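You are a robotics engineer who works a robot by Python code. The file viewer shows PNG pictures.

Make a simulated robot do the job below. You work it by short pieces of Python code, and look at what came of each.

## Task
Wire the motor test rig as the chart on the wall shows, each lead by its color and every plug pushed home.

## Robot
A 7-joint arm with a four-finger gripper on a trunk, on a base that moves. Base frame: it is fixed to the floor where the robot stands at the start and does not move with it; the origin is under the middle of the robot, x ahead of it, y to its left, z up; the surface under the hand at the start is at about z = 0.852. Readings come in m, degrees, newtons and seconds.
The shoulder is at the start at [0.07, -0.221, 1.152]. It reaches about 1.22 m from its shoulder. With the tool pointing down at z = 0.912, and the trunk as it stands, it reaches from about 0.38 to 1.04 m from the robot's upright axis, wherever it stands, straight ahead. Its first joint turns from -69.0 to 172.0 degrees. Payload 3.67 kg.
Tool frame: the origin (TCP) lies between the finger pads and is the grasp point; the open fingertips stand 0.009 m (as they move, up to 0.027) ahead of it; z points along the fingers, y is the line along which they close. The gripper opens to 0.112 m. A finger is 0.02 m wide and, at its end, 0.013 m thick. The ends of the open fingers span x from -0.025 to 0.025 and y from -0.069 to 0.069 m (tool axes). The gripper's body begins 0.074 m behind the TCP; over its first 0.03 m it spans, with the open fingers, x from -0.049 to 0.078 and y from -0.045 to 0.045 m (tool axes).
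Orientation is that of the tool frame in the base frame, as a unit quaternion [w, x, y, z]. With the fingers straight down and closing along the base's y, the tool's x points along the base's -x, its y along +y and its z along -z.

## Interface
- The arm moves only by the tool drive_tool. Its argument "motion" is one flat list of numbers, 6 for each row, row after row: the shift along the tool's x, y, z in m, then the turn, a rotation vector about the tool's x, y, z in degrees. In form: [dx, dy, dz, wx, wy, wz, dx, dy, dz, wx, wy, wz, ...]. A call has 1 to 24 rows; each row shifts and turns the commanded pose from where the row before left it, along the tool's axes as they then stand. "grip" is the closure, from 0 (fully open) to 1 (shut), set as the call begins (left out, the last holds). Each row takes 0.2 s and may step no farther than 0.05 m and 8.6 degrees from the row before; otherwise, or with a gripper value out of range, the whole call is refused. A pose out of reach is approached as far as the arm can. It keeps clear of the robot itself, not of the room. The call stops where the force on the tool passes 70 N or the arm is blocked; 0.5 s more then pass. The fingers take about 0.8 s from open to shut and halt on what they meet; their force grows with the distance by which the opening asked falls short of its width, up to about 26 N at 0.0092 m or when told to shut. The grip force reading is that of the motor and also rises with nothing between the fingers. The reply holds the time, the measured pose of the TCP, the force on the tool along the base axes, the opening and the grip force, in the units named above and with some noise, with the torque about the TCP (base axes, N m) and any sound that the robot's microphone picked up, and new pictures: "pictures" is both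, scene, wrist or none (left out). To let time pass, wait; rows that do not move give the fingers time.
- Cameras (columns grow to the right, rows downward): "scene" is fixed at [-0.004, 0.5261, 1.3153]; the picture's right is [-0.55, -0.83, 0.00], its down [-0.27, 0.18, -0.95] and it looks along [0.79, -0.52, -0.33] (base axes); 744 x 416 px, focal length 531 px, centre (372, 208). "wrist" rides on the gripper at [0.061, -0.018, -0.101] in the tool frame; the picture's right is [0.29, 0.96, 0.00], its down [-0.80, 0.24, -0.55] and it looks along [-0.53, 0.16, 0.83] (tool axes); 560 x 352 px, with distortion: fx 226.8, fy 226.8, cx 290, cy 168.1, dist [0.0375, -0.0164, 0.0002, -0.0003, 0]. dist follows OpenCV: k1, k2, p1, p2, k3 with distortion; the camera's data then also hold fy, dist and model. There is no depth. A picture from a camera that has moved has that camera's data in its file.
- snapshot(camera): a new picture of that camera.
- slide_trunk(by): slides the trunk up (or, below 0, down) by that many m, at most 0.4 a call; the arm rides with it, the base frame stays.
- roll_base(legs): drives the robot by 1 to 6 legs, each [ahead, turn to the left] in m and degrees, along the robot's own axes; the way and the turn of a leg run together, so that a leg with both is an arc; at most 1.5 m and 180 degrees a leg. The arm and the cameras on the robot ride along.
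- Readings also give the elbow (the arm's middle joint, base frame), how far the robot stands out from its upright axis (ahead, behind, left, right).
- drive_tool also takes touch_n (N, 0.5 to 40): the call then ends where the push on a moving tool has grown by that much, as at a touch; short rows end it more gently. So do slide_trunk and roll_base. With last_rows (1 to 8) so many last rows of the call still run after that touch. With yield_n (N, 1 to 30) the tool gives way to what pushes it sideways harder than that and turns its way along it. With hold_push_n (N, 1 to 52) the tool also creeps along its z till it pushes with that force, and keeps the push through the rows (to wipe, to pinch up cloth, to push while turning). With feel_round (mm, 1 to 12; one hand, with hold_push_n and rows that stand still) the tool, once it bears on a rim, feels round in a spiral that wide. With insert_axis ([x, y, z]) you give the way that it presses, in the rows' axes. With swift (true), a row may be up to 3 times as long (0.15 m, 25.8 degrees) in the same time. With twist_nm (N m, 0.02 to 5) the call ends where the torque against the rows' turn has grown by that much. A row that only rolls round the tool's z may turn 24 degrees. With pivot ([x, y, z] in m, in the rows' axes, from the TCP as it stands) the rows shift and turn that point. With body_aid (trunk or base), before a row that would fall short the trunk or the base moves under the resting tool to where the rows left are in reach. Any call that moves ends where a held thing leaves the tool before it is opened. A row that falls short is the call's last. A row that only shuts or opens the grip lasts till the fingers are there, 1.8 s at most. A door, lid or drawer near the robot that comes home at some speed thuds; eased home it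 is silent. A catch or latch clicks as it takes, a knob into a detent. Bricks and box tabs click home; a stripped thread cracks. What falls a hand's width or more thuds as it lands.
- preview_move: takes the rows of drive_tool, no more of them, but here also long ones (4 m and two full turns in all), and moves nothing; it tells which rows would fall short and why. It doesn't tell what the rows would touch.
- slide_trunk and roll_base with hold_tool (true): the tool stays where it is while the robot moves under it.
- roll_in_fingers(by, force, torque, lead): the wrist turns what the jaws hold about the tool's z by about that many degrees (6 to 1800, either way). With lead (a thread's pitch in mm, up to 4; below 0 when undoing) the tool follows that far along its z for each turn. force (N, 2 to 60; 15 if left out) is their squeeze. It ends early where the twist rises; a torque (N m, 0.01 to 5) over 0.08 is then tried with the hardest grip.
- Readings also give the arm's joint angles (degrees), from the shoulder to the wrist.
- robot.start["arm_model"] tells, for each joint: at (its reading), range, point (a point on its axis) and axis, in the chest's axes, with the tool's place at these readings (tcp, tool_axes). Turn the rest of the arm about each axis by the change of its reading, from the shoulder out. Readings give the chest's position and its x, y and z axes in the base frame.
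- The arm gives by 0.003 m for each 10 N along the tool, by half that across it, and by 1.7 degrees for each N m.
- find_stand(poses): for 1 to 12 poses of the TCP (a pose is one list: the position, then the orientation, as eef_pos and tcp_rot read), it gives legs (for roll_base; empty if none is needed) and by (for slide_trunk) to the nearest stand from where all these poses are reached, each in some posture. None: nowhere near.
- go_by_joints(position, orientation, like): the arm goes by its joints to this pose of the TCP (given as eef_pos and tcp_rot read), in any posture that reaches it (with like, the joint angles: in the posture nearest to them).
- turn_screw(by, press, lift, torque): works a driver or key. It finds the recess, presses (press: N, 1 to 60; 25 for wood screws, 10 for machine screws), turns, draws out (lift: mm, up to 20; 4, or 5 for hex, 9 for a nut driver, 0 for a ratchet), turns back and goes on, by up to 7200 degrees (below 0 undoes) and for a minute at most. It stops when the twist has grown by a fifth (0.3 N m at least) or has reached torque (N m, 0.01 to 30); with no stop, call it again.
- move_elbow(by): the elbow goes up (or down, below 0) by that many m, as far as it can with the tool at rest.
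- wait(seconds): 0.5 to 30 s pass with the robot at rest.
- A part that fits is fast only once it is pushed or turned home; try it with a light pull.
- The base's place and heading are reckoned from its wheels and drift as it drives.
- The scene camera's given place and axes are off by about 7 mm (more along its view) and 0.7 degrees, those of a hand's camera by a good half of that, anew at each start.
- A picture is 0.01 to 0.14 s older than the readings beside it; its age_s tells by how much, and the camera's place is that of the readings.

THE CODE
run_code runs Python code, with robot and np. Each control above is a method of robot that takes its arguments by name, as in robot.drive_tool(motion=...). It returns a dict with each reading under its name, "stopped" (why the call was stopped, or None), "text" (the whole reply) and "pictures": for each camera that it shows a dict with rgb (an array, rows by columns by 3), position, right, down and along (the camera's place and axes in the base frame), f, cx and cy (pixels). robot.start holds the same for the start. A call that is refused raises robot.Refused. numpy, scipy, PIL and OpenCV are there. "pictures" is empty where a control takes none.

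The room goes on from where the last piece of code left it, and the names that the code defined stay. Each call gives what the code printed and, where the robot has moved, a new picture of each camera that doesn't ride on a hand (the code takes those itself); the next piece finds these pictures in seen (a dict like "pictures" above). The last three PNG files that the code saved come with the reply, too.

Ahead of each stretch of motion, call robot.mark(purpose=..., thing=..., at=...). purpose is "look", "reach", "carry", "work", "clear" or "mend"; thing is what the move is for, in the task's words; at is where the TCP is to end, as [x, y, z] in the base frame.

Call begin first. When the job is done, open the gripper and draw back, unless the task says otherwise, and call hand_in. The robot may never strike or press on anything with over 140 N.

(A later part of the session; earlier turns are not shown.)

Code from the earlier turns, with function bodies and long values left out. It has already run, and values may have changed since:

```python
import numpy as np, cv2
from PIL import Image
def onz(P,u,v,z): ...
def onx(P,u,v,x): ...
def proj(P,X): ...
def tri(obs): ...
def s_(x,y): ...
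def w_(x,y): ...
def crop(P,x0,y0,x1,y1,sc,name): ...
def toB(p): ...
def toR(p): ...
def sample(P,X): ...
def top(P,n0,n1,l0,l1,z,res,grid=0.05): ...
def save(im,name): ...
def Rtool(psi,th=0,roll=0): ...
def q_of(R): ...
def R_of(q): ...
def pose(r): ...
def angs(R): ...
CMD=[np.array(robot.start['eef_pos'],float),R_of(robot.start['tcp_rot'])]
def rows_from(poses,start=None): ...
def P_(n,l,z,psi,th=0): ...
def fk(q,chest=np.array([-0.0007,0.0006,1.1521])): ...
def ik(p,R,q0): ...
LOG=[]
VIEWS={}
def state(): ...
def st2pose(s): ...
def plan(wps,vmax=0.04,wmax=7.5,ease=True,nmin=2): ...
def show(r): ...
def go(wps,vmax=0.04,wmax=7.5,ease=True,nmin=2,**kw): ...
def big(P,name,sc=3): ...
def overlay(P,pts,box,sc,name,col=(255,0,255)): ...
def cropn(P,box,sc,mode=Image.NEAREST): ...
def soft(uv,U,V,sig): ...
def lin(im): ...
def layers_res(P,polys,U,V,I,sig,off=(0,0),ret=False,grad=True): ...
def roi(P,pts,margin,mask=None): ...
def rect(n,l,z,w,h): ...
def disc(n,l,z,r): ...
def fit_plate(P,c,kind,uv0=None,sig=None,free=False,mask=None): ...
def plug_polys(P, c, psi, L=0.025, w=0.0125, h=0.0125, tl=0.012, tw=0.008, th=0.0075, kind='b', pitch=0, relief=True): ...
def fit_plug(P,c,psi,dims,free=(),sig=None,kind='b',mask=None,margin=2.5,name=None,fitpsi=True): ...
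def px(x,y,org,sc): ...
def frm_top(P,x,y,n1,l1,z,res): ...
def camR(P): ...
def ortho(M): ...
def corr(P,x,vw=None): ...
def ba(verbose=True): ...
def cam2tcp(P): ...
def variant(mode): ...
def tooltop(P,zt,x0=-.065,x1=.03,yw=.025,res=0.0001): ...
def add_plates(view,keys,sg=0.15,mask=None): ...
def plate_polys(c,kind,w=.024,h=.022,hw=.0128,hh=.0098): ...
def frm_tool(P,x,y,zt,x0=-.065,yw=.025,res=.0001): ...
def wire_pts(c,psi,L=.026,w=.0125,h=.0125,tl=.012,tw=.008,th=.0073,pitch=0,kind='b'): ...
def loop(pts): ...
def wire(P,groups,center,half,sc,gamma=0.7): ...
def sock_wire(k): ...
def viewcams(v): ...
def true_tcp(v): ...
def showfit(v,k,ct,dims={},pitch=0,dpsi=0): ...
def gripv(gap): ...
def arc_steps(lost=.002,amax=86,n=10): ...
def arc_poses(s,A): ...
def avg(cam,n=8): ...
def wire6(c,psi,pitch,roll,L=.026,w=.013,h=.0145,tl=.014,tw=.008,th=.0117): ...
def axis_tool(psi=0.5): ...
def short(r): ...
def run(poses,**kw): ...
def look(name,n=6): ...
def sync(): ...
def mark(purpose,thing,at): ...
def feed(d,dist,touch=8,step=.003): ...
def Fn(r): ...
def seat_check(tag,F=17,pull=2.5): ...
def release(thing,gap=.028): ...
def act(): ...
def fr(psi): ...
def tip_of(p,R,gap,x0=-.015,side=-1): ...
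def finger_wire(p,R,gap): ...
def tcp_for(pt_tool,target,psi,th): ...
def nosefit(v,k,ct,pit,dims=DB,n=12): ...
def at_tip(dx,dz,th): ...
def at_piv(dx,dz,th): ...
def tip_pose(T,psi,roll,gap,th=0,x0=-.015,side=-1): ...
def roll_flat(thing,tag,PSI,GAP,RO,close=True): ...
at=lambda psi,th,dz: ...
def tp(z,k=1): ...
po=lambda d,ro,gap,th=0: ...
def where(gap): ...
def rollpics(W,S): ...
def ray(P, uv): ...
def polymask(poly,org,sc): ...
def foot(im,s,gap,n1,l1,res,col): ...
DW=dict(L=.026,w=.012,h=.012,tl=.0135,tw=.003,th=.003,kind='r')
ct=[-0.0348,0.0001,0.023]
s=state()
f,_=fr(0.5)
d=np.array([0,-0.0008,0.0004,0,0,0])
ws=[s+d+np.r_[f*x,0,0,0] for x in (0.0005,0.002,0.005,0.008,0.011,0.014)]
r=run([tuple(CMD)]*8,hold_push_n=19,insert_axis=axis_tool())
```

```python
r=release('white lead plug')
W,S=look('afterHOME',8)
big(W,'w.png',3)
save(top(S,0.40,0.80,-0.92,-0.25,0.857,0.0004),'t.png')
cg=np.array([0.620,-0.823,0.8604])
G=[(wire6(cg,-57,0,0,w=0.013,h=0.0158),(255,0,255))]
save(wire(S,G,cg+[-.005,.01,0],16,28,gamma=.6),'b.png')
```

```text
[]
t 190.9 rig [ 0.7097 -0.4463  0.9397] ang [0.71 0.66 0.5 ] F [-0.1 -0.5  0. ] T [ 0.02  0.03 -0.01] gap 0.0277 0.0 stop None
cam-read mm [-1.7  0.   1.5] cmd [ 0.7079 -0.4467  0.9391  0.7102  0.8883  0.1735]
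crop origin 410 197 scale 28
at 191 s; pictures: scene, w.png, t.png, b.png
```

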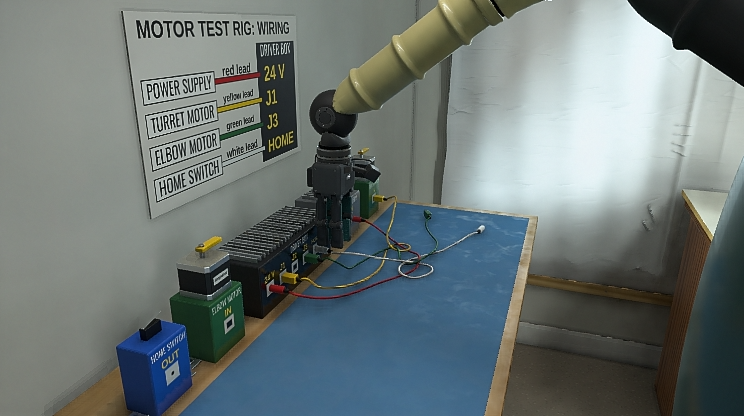

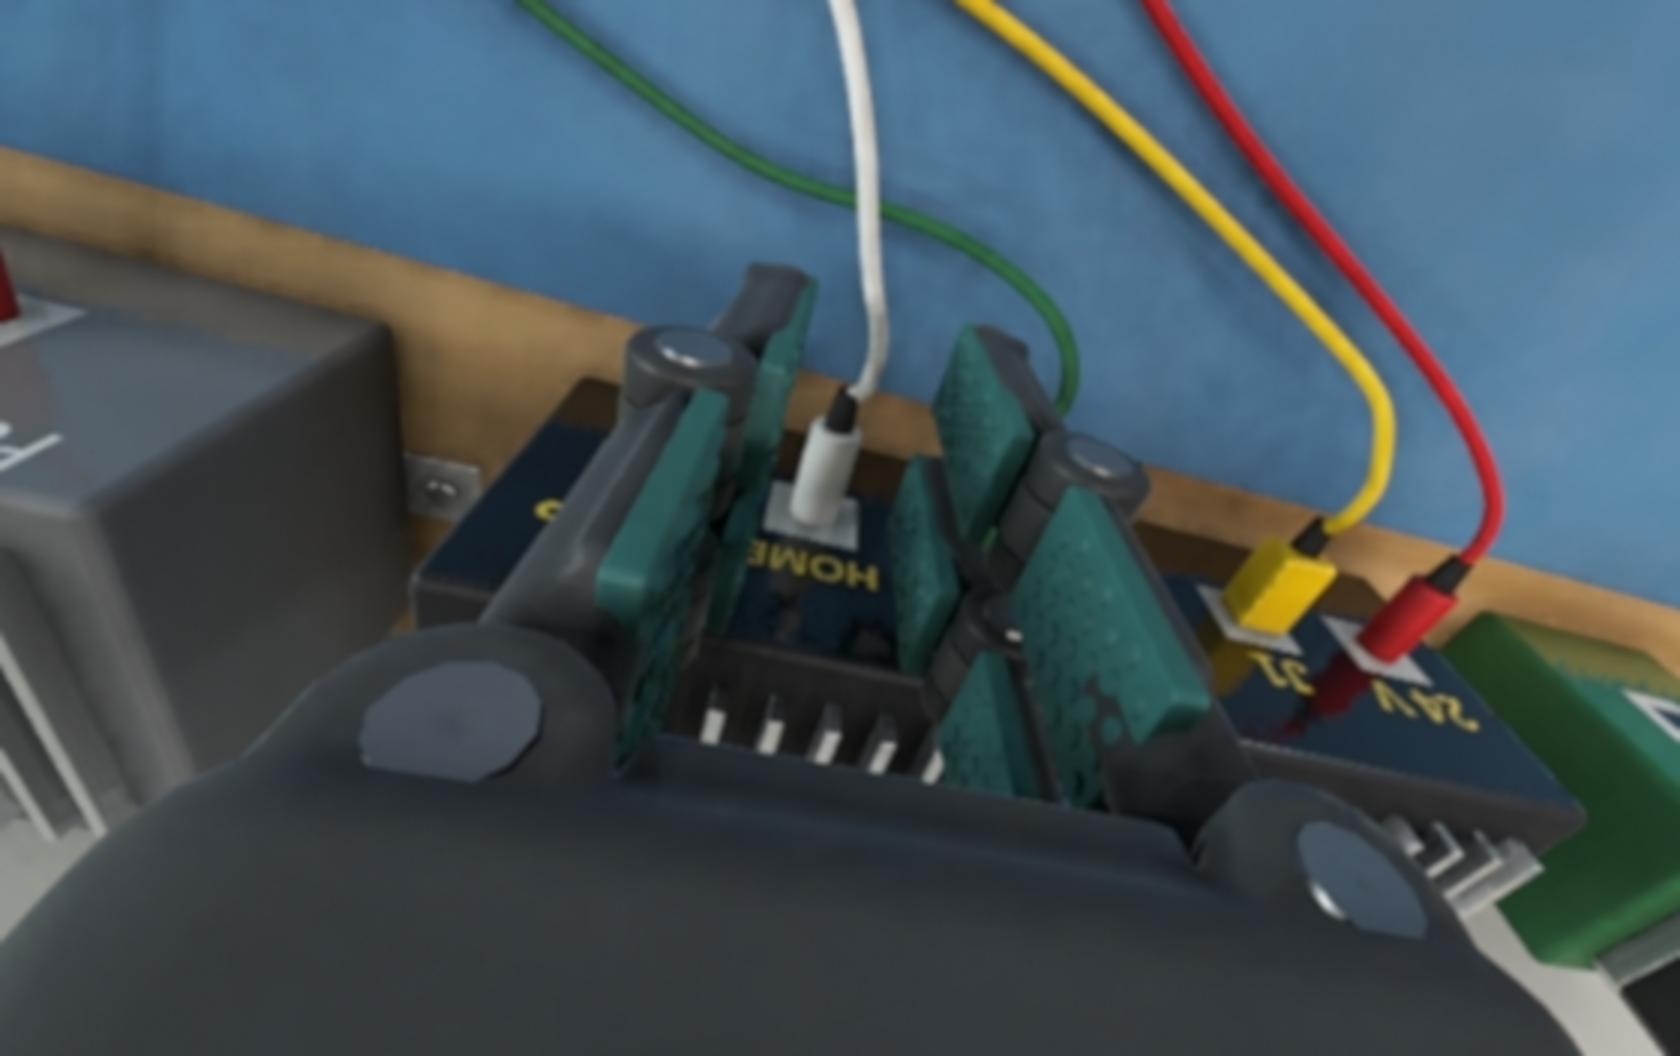

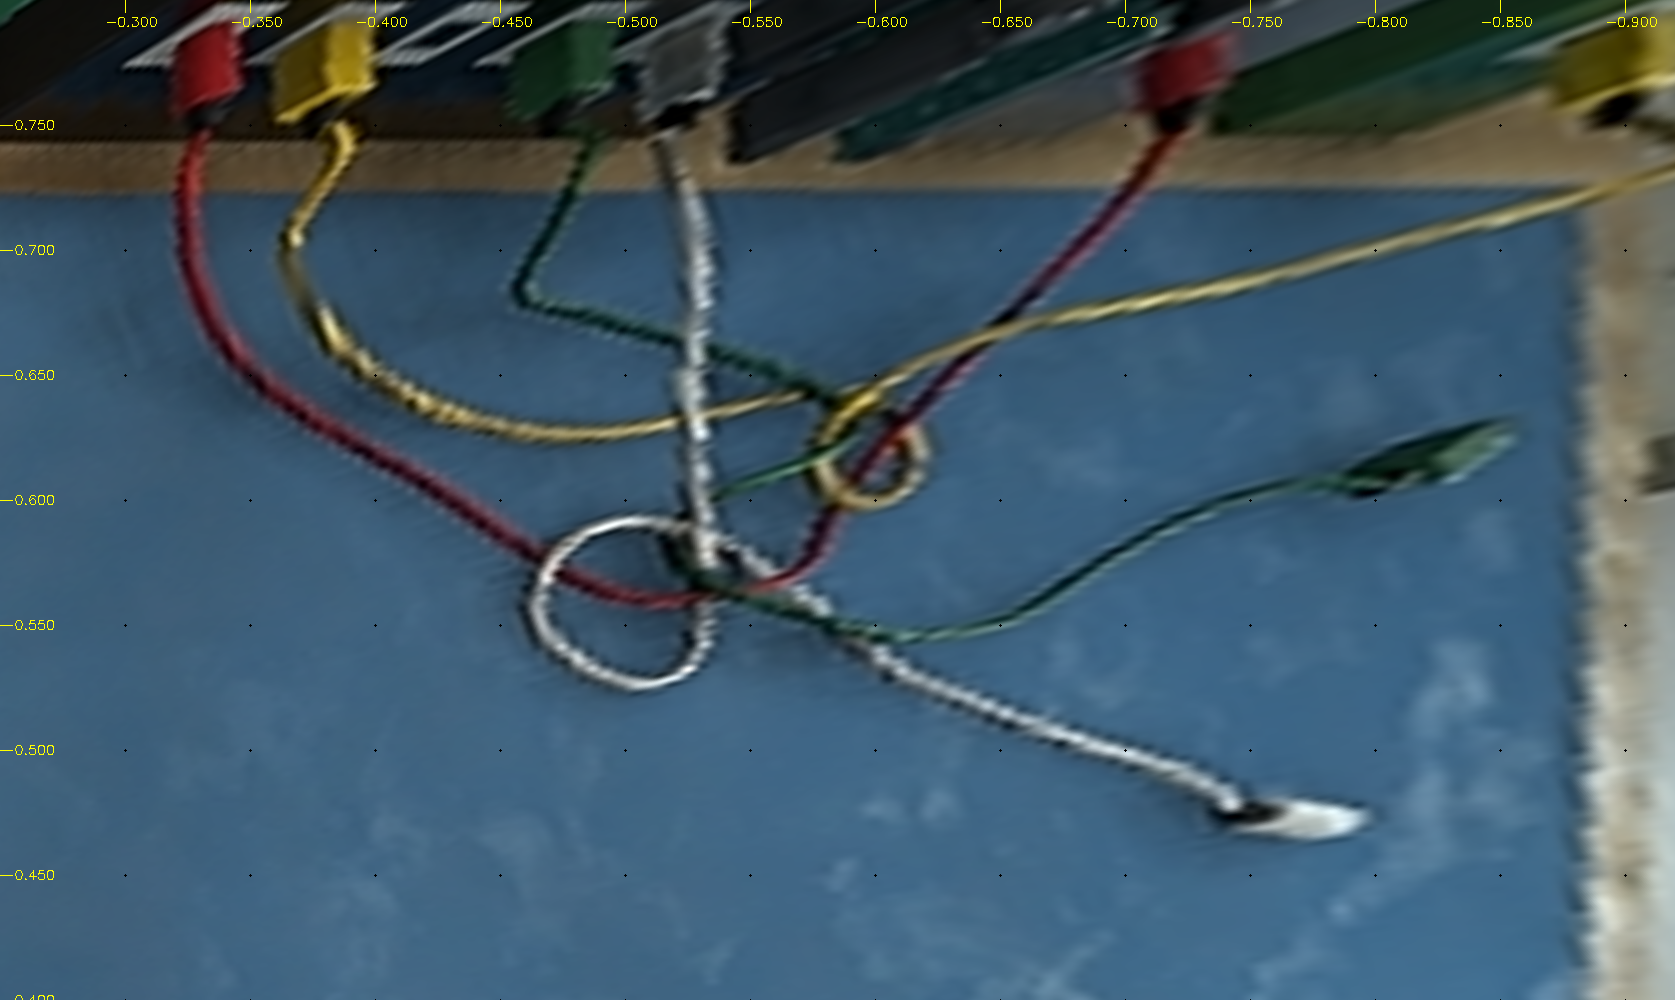

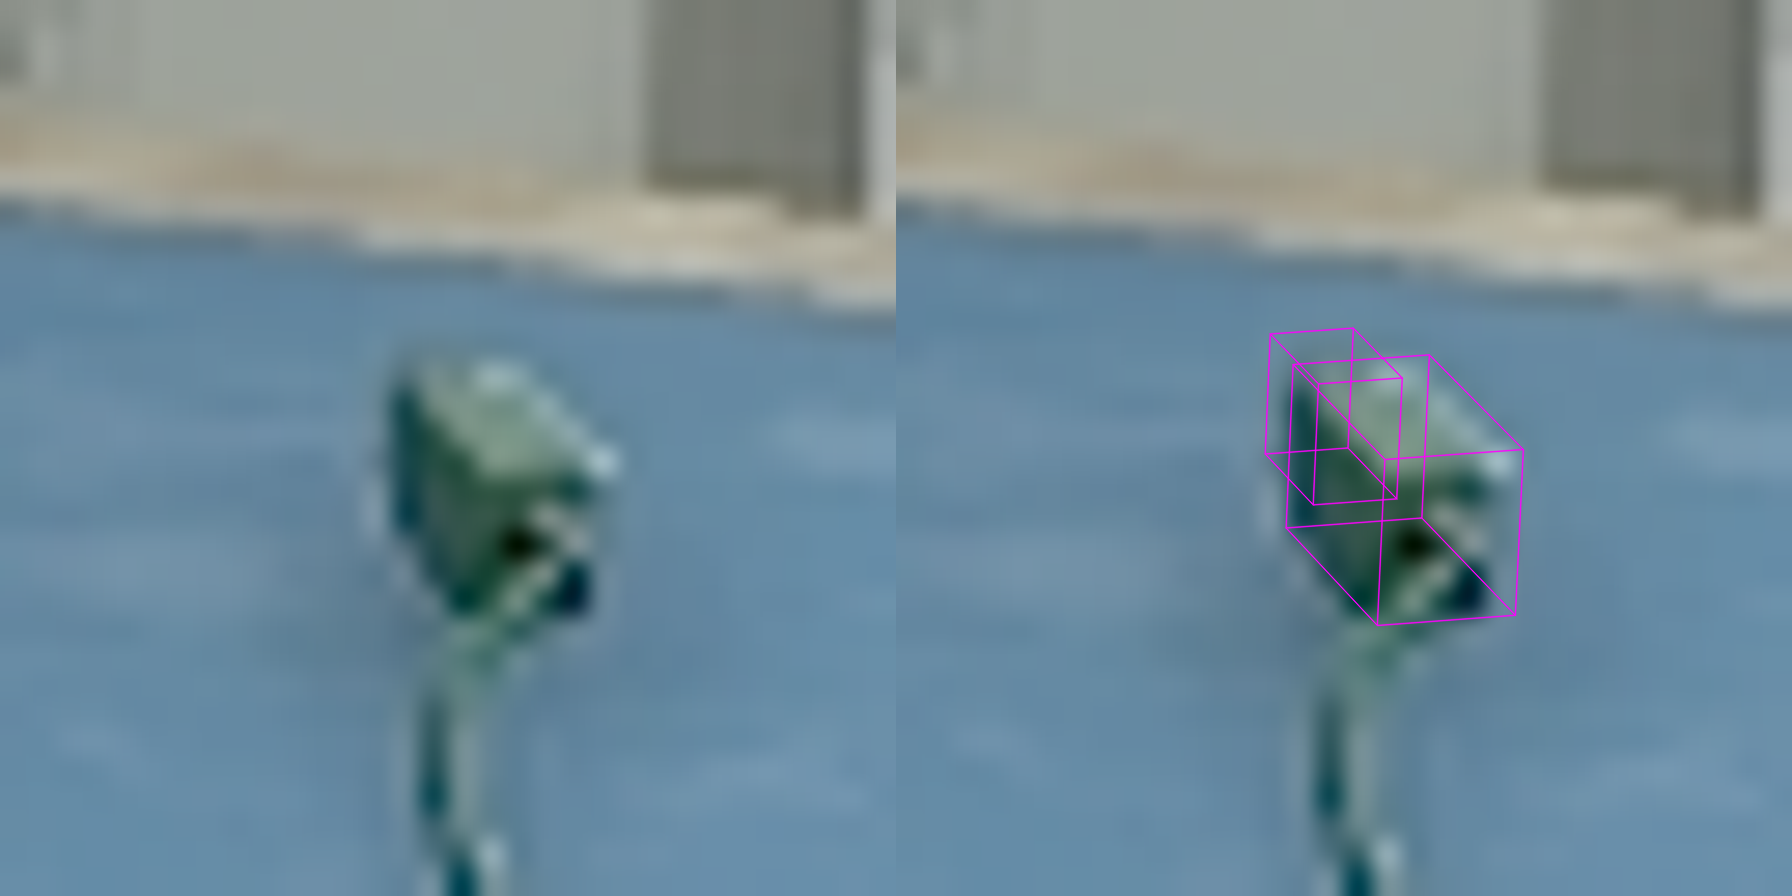

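```python
PSI=-57; f,rt=fr(PSI); RO=-13; GAP=0.028
front=np.array([0.6205,-0.8215,0.8604])
T0=front-0.017*f; T0[2]=0.8682
def st_of(p,R): return np.r_[toR(p),angs(R)]
hov=st_of(*tip_pose(T0+[0,0,0.022],PSI,RO,GAP)); print(hov)
mark('reach','green lead plug',st_of(*tip_pose(T0,PSI,RO,GAP))[:3])
s=state()
r=go([[0.692,-0.475,0.965,-4,0.5,0],[0.652,-0.655,0.972,-32,0,-5]],vmax=0.04)
W,S=look('tangle')
big(W,'w.png',3)
save(top(W,0.46,0.74,-0.72,-0.40,0.857,0.0002,0.02),'t.png')
```

```text
[  0.6195  -0.784    0.9131 -57.      -0.     -13.    ]
[]
t 192.9 rig [ 0.6522 -0.6534  0.9732] ang [-31.56  -0.33  -4.69] F [-0.  -0.4  0.2] T [ 0.05  0.01 -0.01] gap 0.0277 0.0 stop None
cam-read mm [ 0.  -0.7 -1.1] cmd [  0.652  -0.655   0.972 -32.      0.     -5.   ]
at 193 s; pictures: scene, w.png, t.png
```

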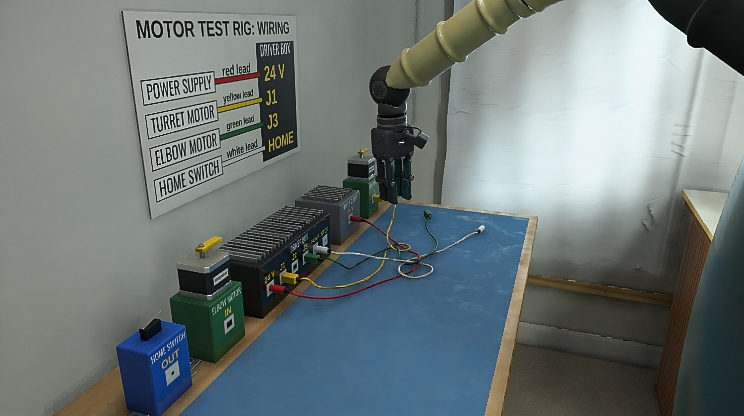

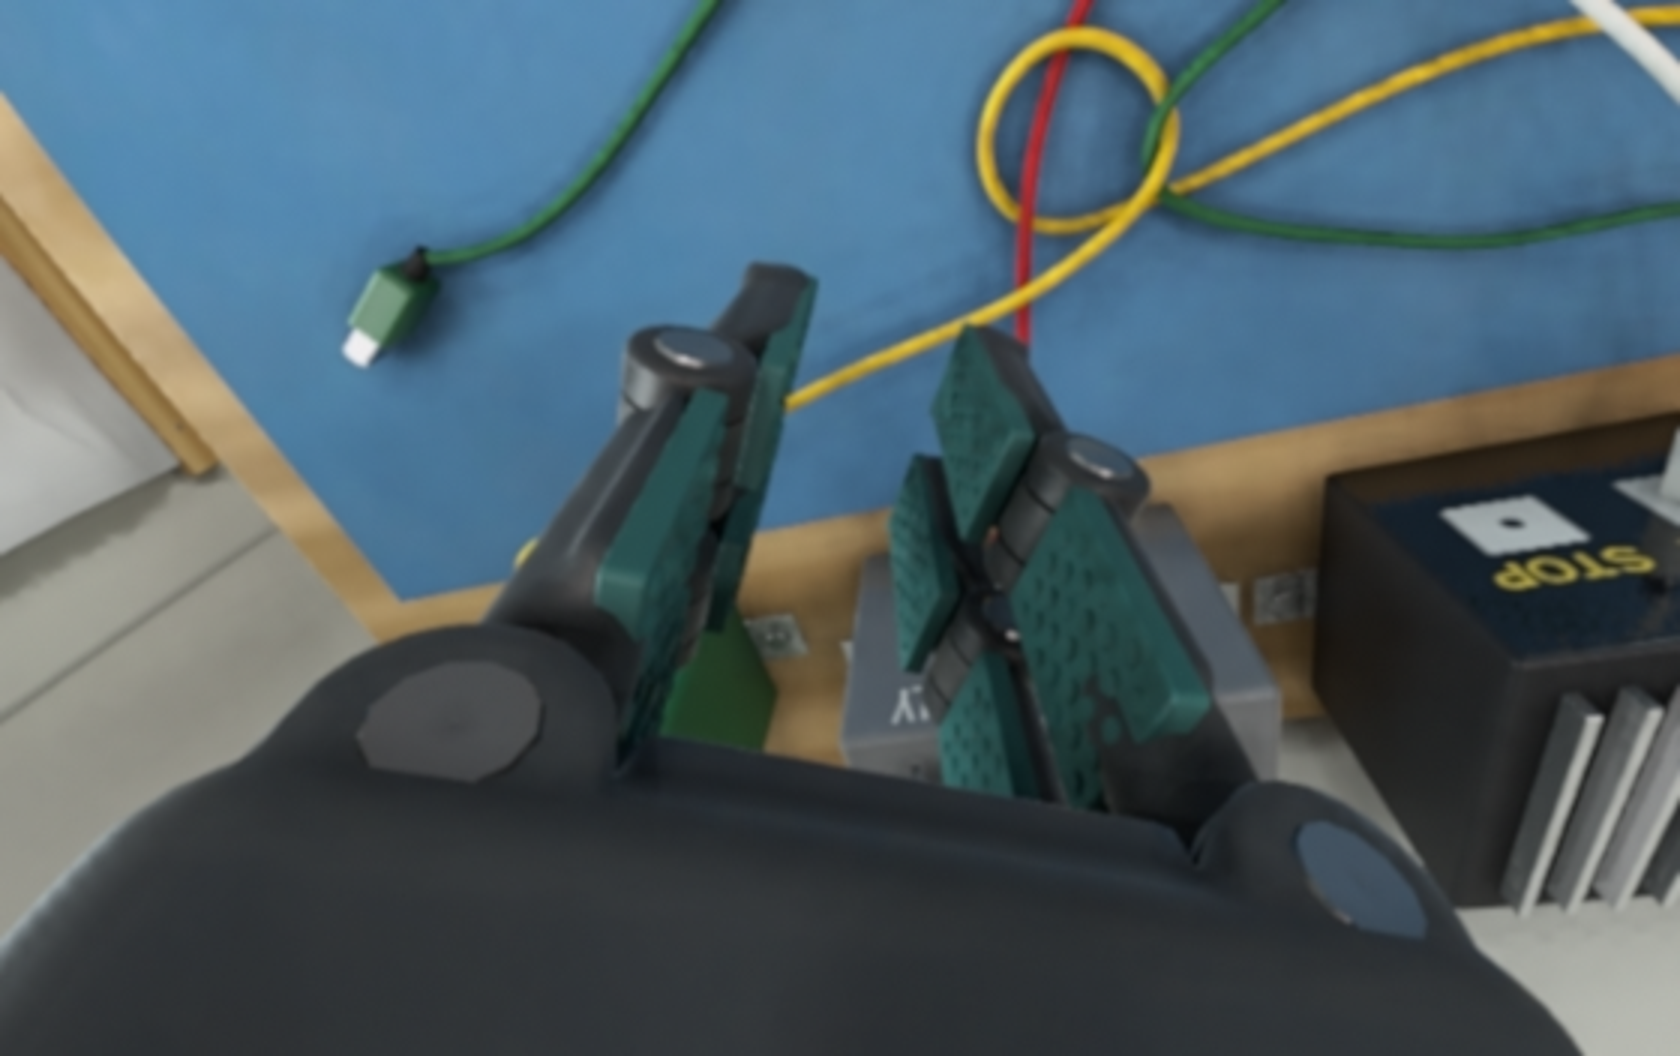

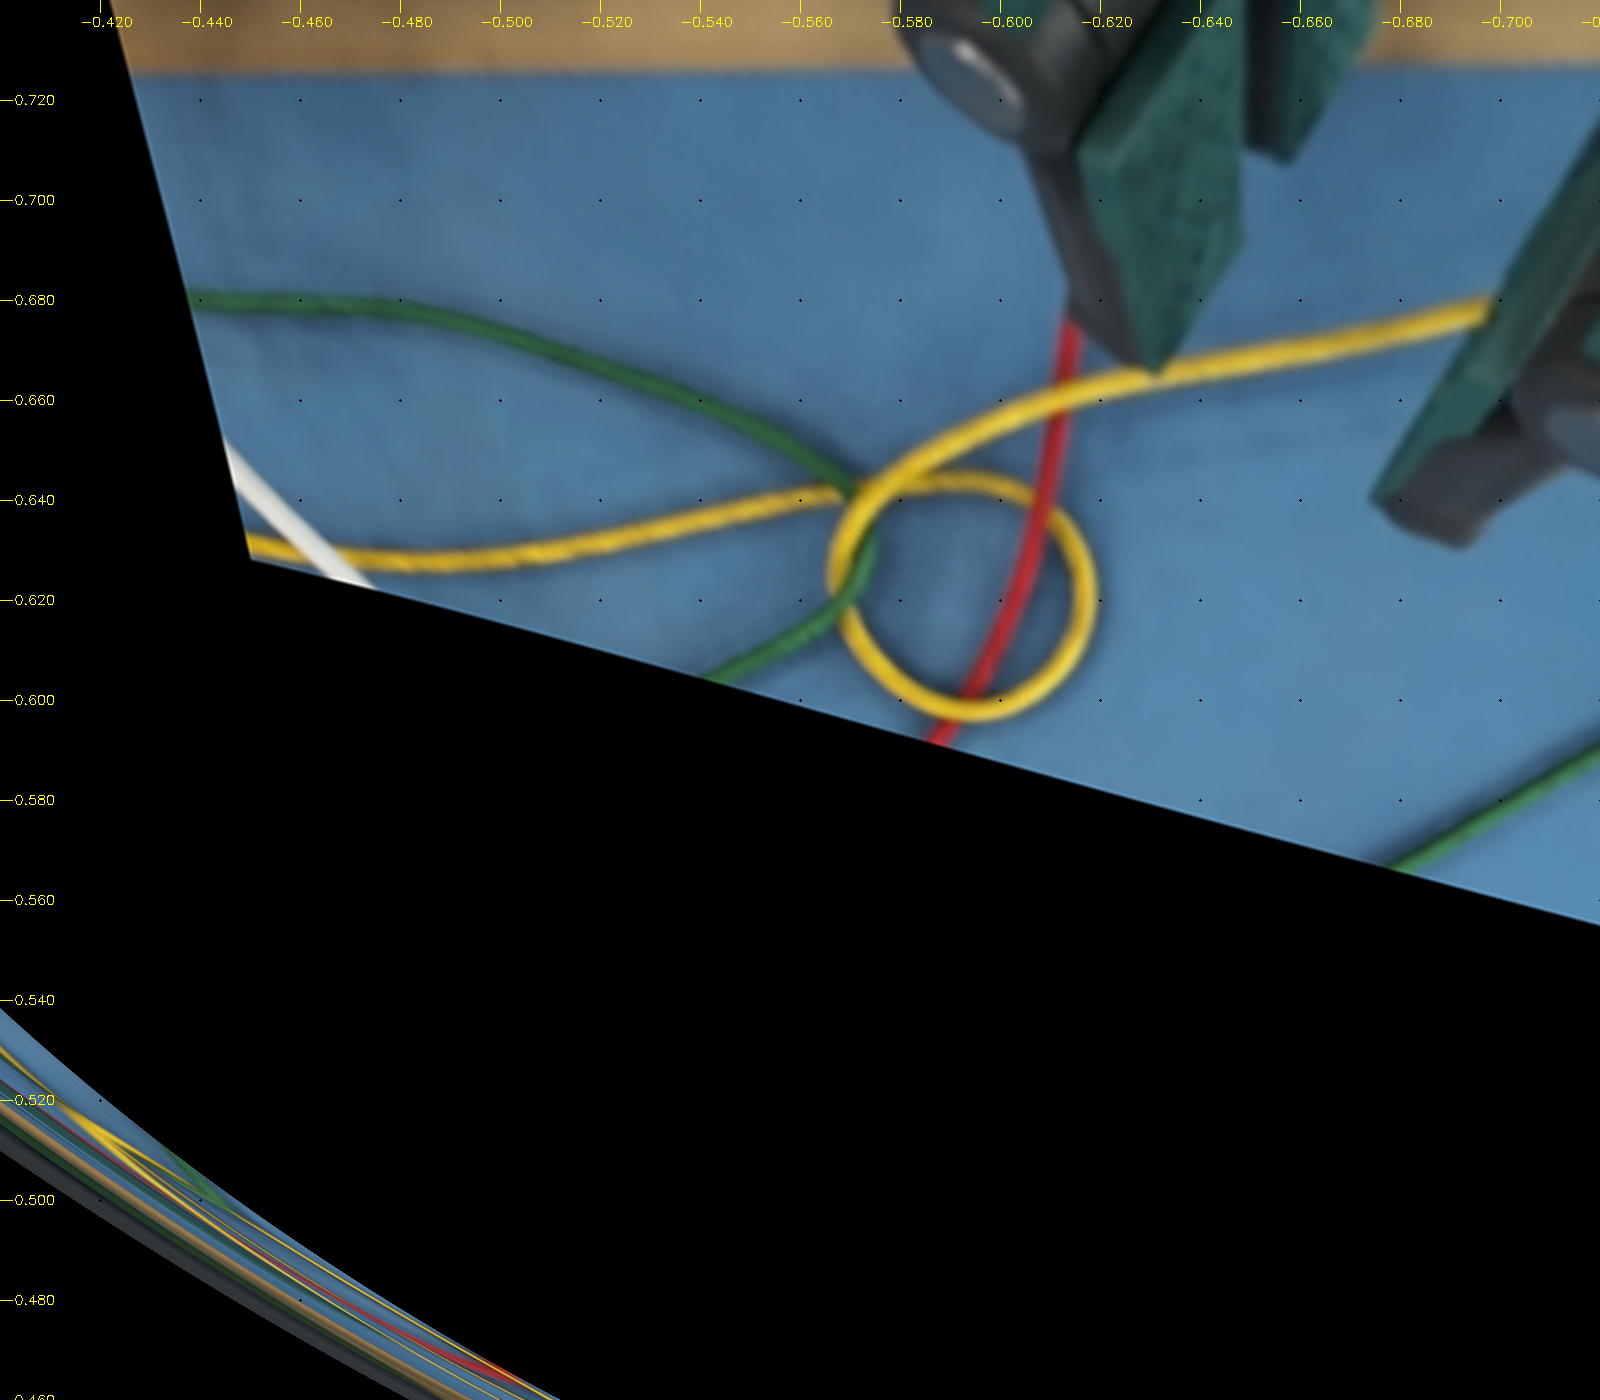

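```python
cg=np.array([0.6205,-0.8215,0.8604])
G=[(wire6(cg,-57,0,0,w=0.013,h=0.0158),(255,0,255))]
save(wire(W,G,cg+[-.005,.008,0],32,14,gamma=.7),'a.png')
save(top(W,0.57,0.66,-0.86,-0.74,0.8682,0.0001,0.01),'t.png')
```

```text
crop origin 98 71 scale 14
at 193 s; pictures: a.png, t.png
```

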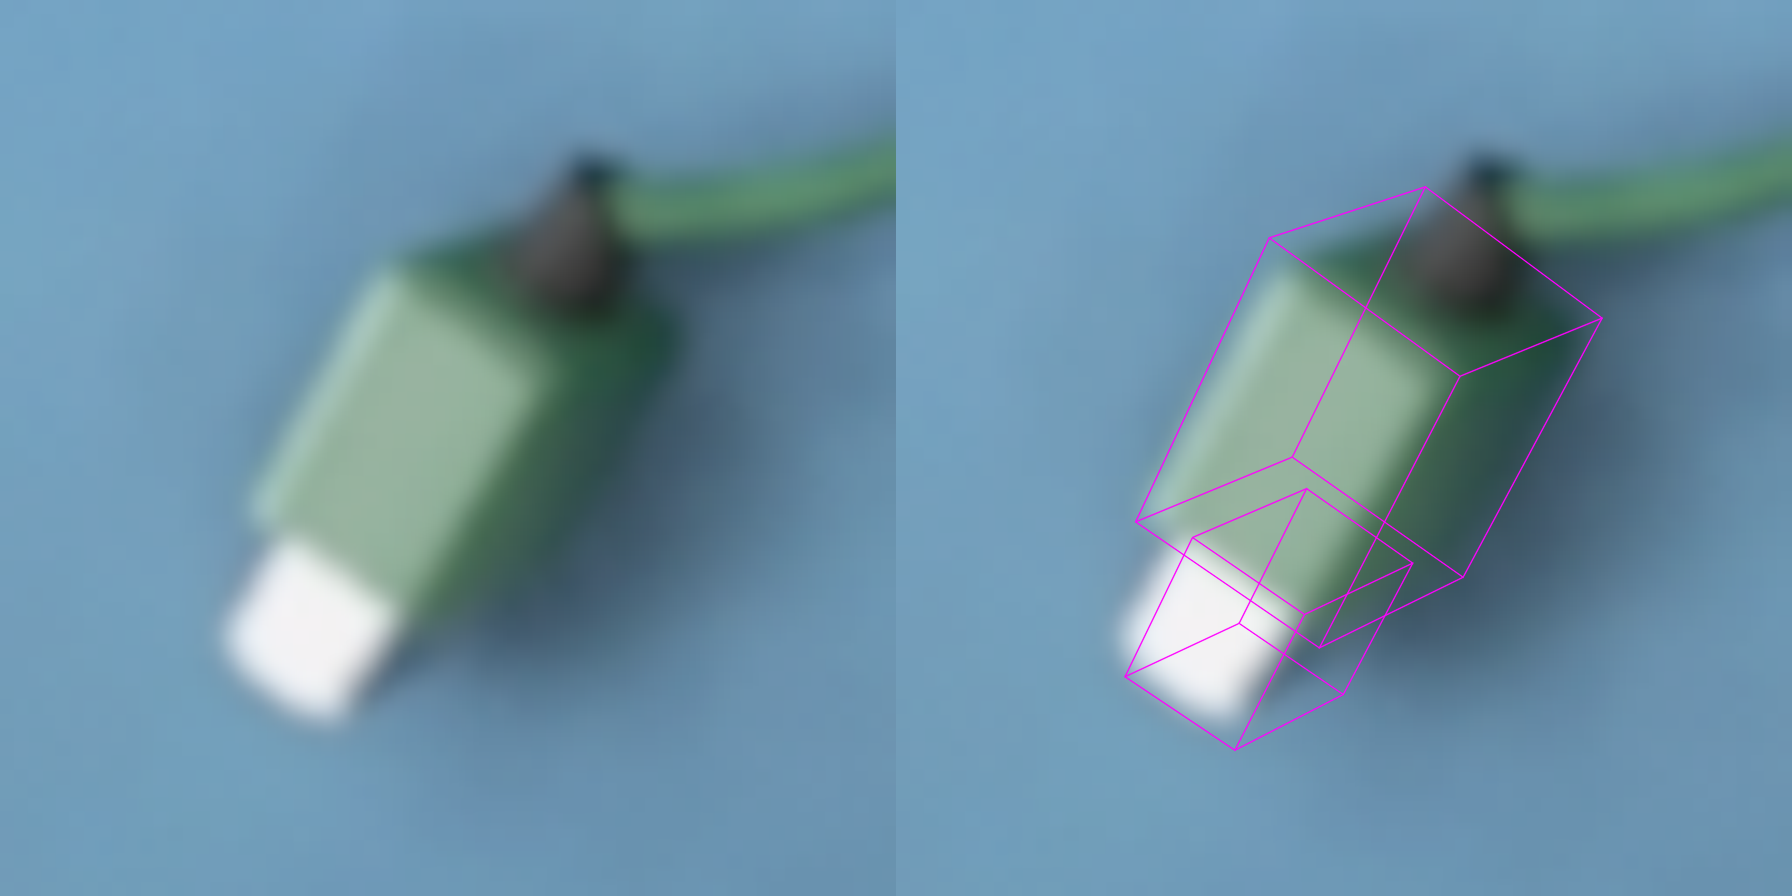

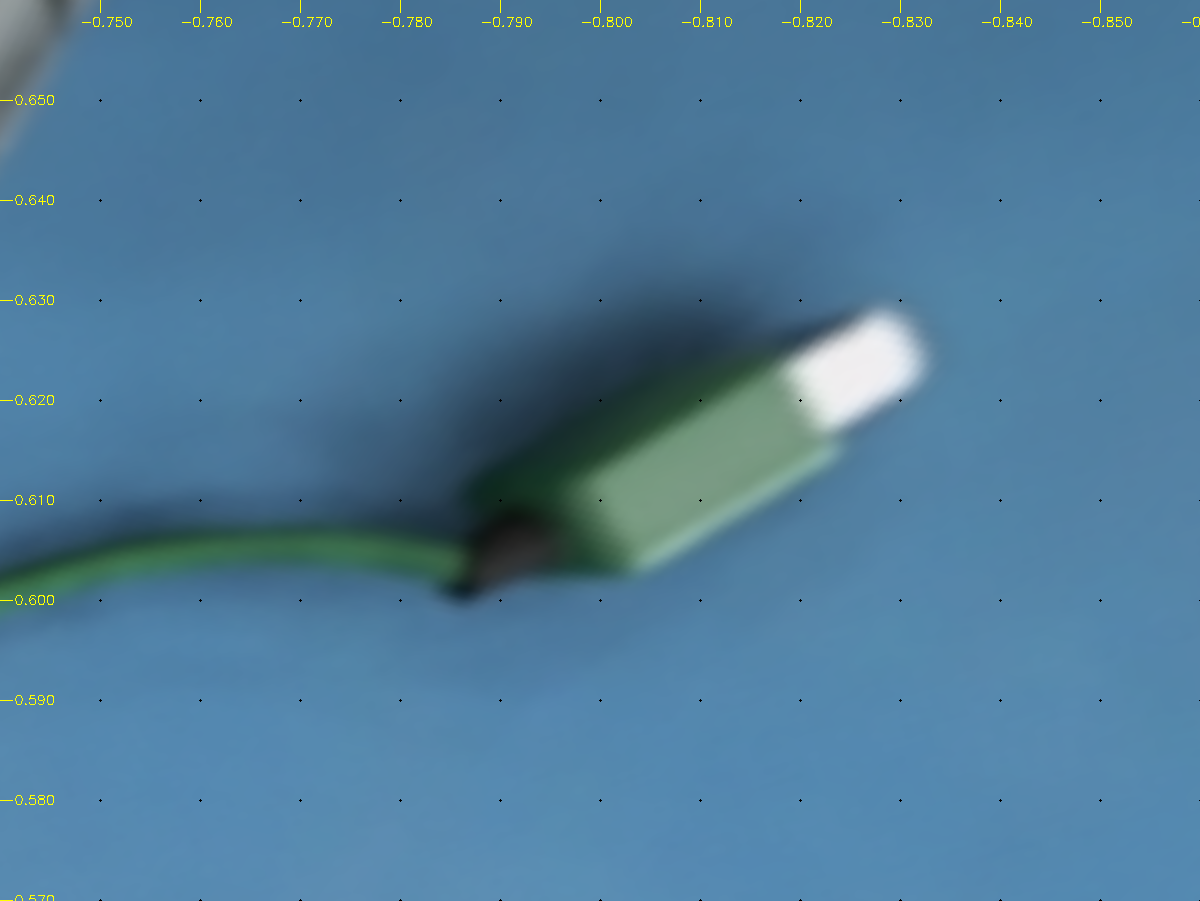

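```python
PSI=-58.8; f,rt=fr(PSI)
front=np.array([0.6197,-0.8214,0.8604])
T0=front-0.017*f; T0[2]=0.8682
hov=st_of(*tip_pose(T0+[0,0,0.007],PSI,RO,GAP)); print(hov)
r=go([[0.628,-0.755,0.945,-51,0,-11],hov+[0,0.001,0.012,0.5,0,0],hov],vmax=0.03)
W,S=look('po0_g2')
p,R=pose(LOG[-1]); t=tip_of(p,R,GAP); print('tip',t,'T0',T0,'off right',(t-T0)@rt*1000,'fwd',(t-T0)@f*1000)
G=[(wire6(front,PSI,0,0,w=0.013,h=0.0158),(255,0,255)),(finger_wire(p,R,GAP),(255,255,0))]
save(wire(W,G,T0,45,10,gamma=.7),'a.png'); save(wire(S,G,T0,22,20,gamma=.6),'b.png')
for k in ['po0_g1','po0_y1','po0b_y1','po0c_y1']:
    print(k,st_of(*VIEWS[k][0]['tcp']).round(4))
save(np.hstack([(255*(cropn(VIEWS[k][0],(215,70,365,220),4,Image.BICUBIC)/255.)**.7).astype(np.uint8) for k in ['po0_g2','po0_g1','po0c_y1']]),'c.png')
```

```text
[  0.6199  -0.7839   0.8981 -58.8     -0.     -13.    ]
[]
t 194.7 rig [ 0.6193 -0.7838  0.8978] ang [-58.31  -0.09 -13.11] F [ 0.1 -0.3  0.7] T [ 0.02 -0.04 -0.03] gap 0.0277 0.0 stop None
cam-read mm [1.3 1.7 1.7] cmd [  0.6199  -0.7839   0.8981 -58.8     -0.     -13.    ]
tip [ 0.6104 -0.8069  0.8749] T0 [ 0.6109 -0.8069  0.8682] off right 0.44662849247172876 fwd -0.2680974732524974
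crop origin 217 104 scale 10
crop origin 406 189 scale 20
po0_g1 [  0.6414  -0.7554   0.8962 -56.1108  -0.0517  -7.9151]
po0_y1 [ 0.4861 -0.3656  0.8998 94.1813  0.0537 -9.806 ]
po0b_y1 [  0.5011  -0.3715   0.8965 118.2124  -0.0843 -10.248 ]
po0c_y1 [  0.4964  -0.3665   0.8962 103.3965   0.0341 -12.9236]
at 195 s; pictures: scene, a.png, b.png, c.png
```

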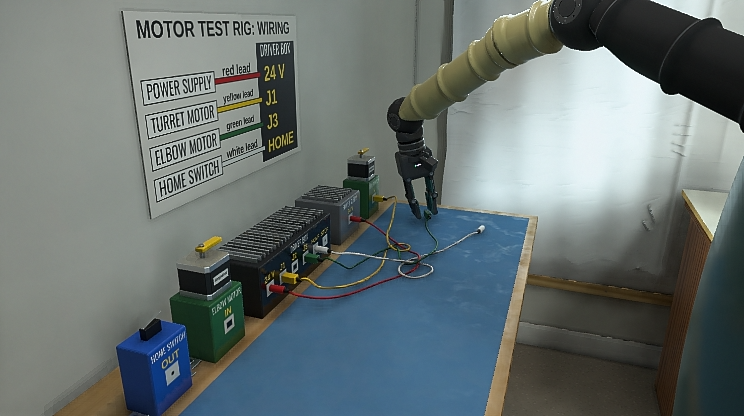

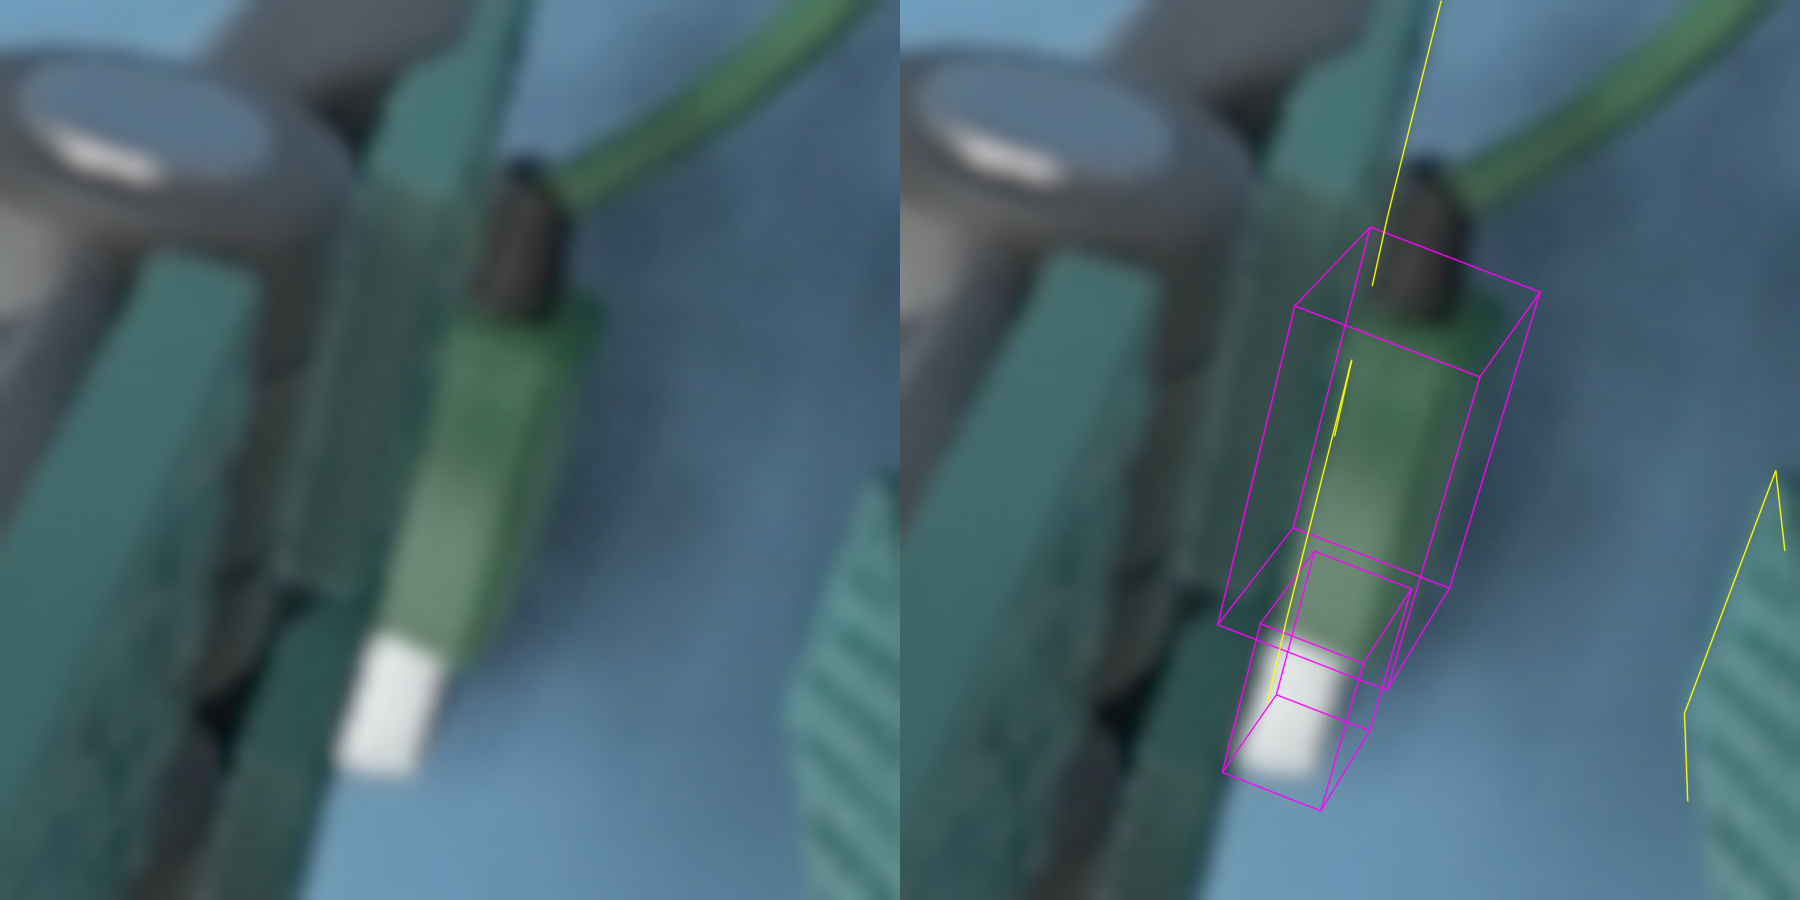

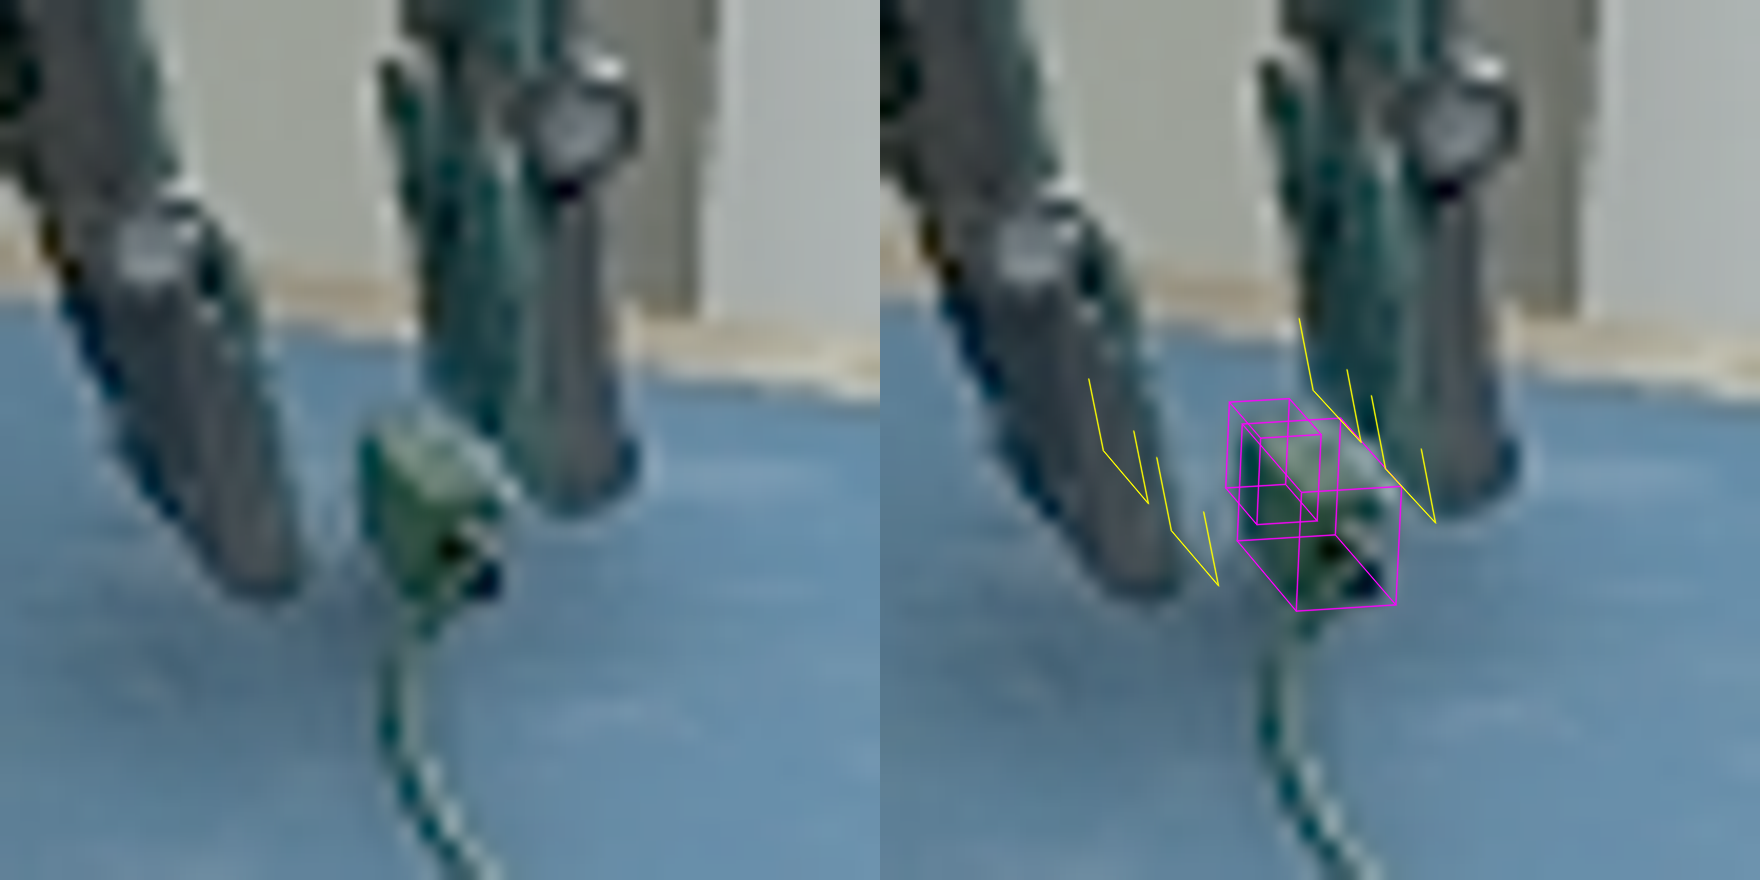

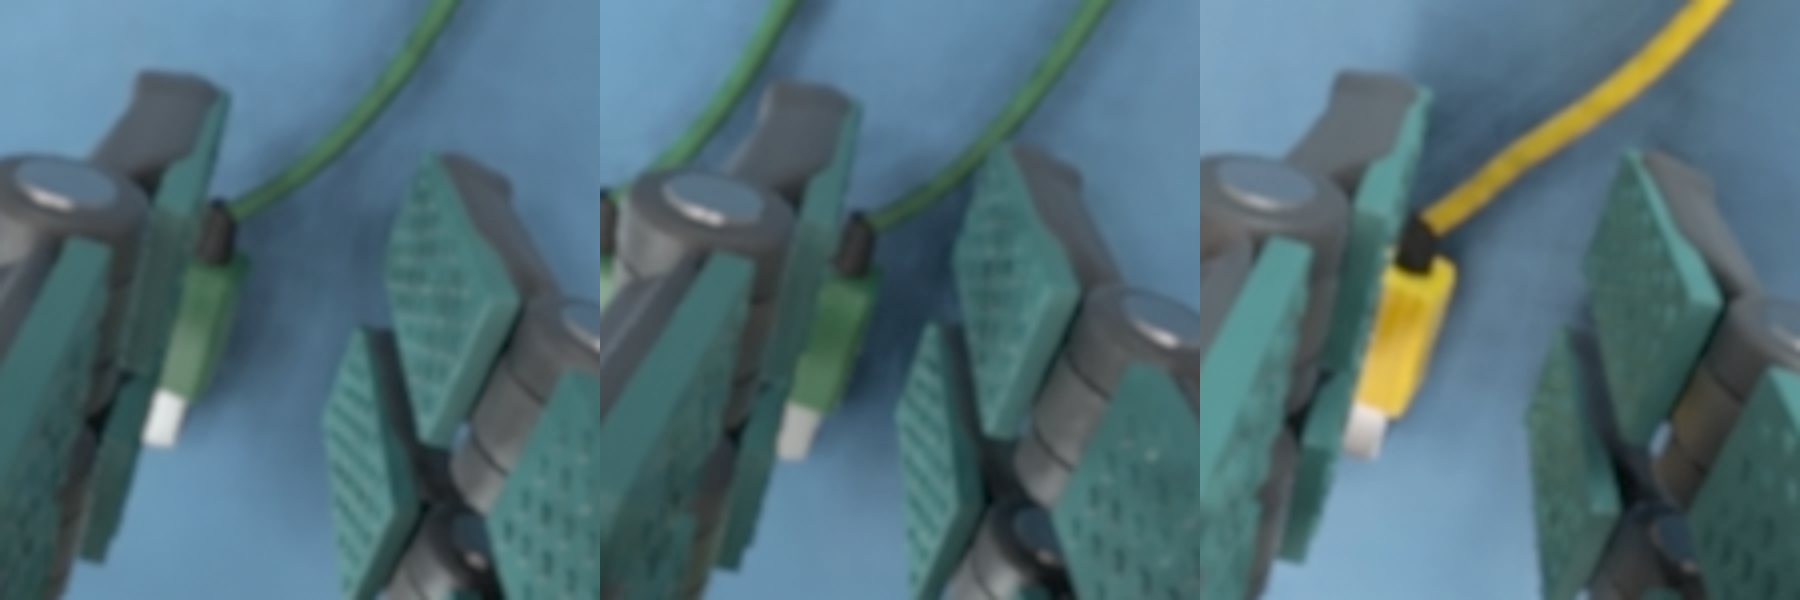

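```python
mark('work','green lead plug: roll onto its broad side',st_of(*tip_pose(T0+rt*0.019+[0,0,-0.013],PSI,0,0.0195))[:3])
s=state()
r=run([st2pose(s+[0,0,-dz,0,0,0]) for dz in (0.004,0.007,0.009,0.011,0.0125)],touch_n=2.5)
assert r['stopped']
sync(); C0=tip_of(*CMD,GAP); print('C0',C0,(C0-T0)@rt*1000,(C0-T0)@f*1000)
po=lambda d,ro,gap,th=0: tip_pose(C0+rt*d[0]/1000+[0,0,d[1]/1000],PSI,ro,gap,th)
W,S=look('po1_g2',4); rollpics(W,S)
```

```text
["stopped in row 4: the force on the tool changed by as much as was asked; the commanded pose now lies on the row's line, as far along as the tool got"]
t 196.0 rig [ 0.6219 -0.7833  0.8914] ang [-58.32   0.   -12.98] F [ 0.2 -1.   2.4] T [-0.02 -0.02 -0.01] gap 0.0277 0.4 stop stopped in row 4: the force on the tool changed by as much as was asked; the commanded pose now lies on the row's line, as far along as the tool got
C0 [ 0.6131 -0.8063  0.8685] -2.1373615178087615 0.693074258343089
cam-read mm [-0.7 -0.1 -0. ] cmd [  0.6219  -0.7833   0.8914 -58.3166   0.0045 -12.9758]
at 196 s; pictures: scene, d.png
```

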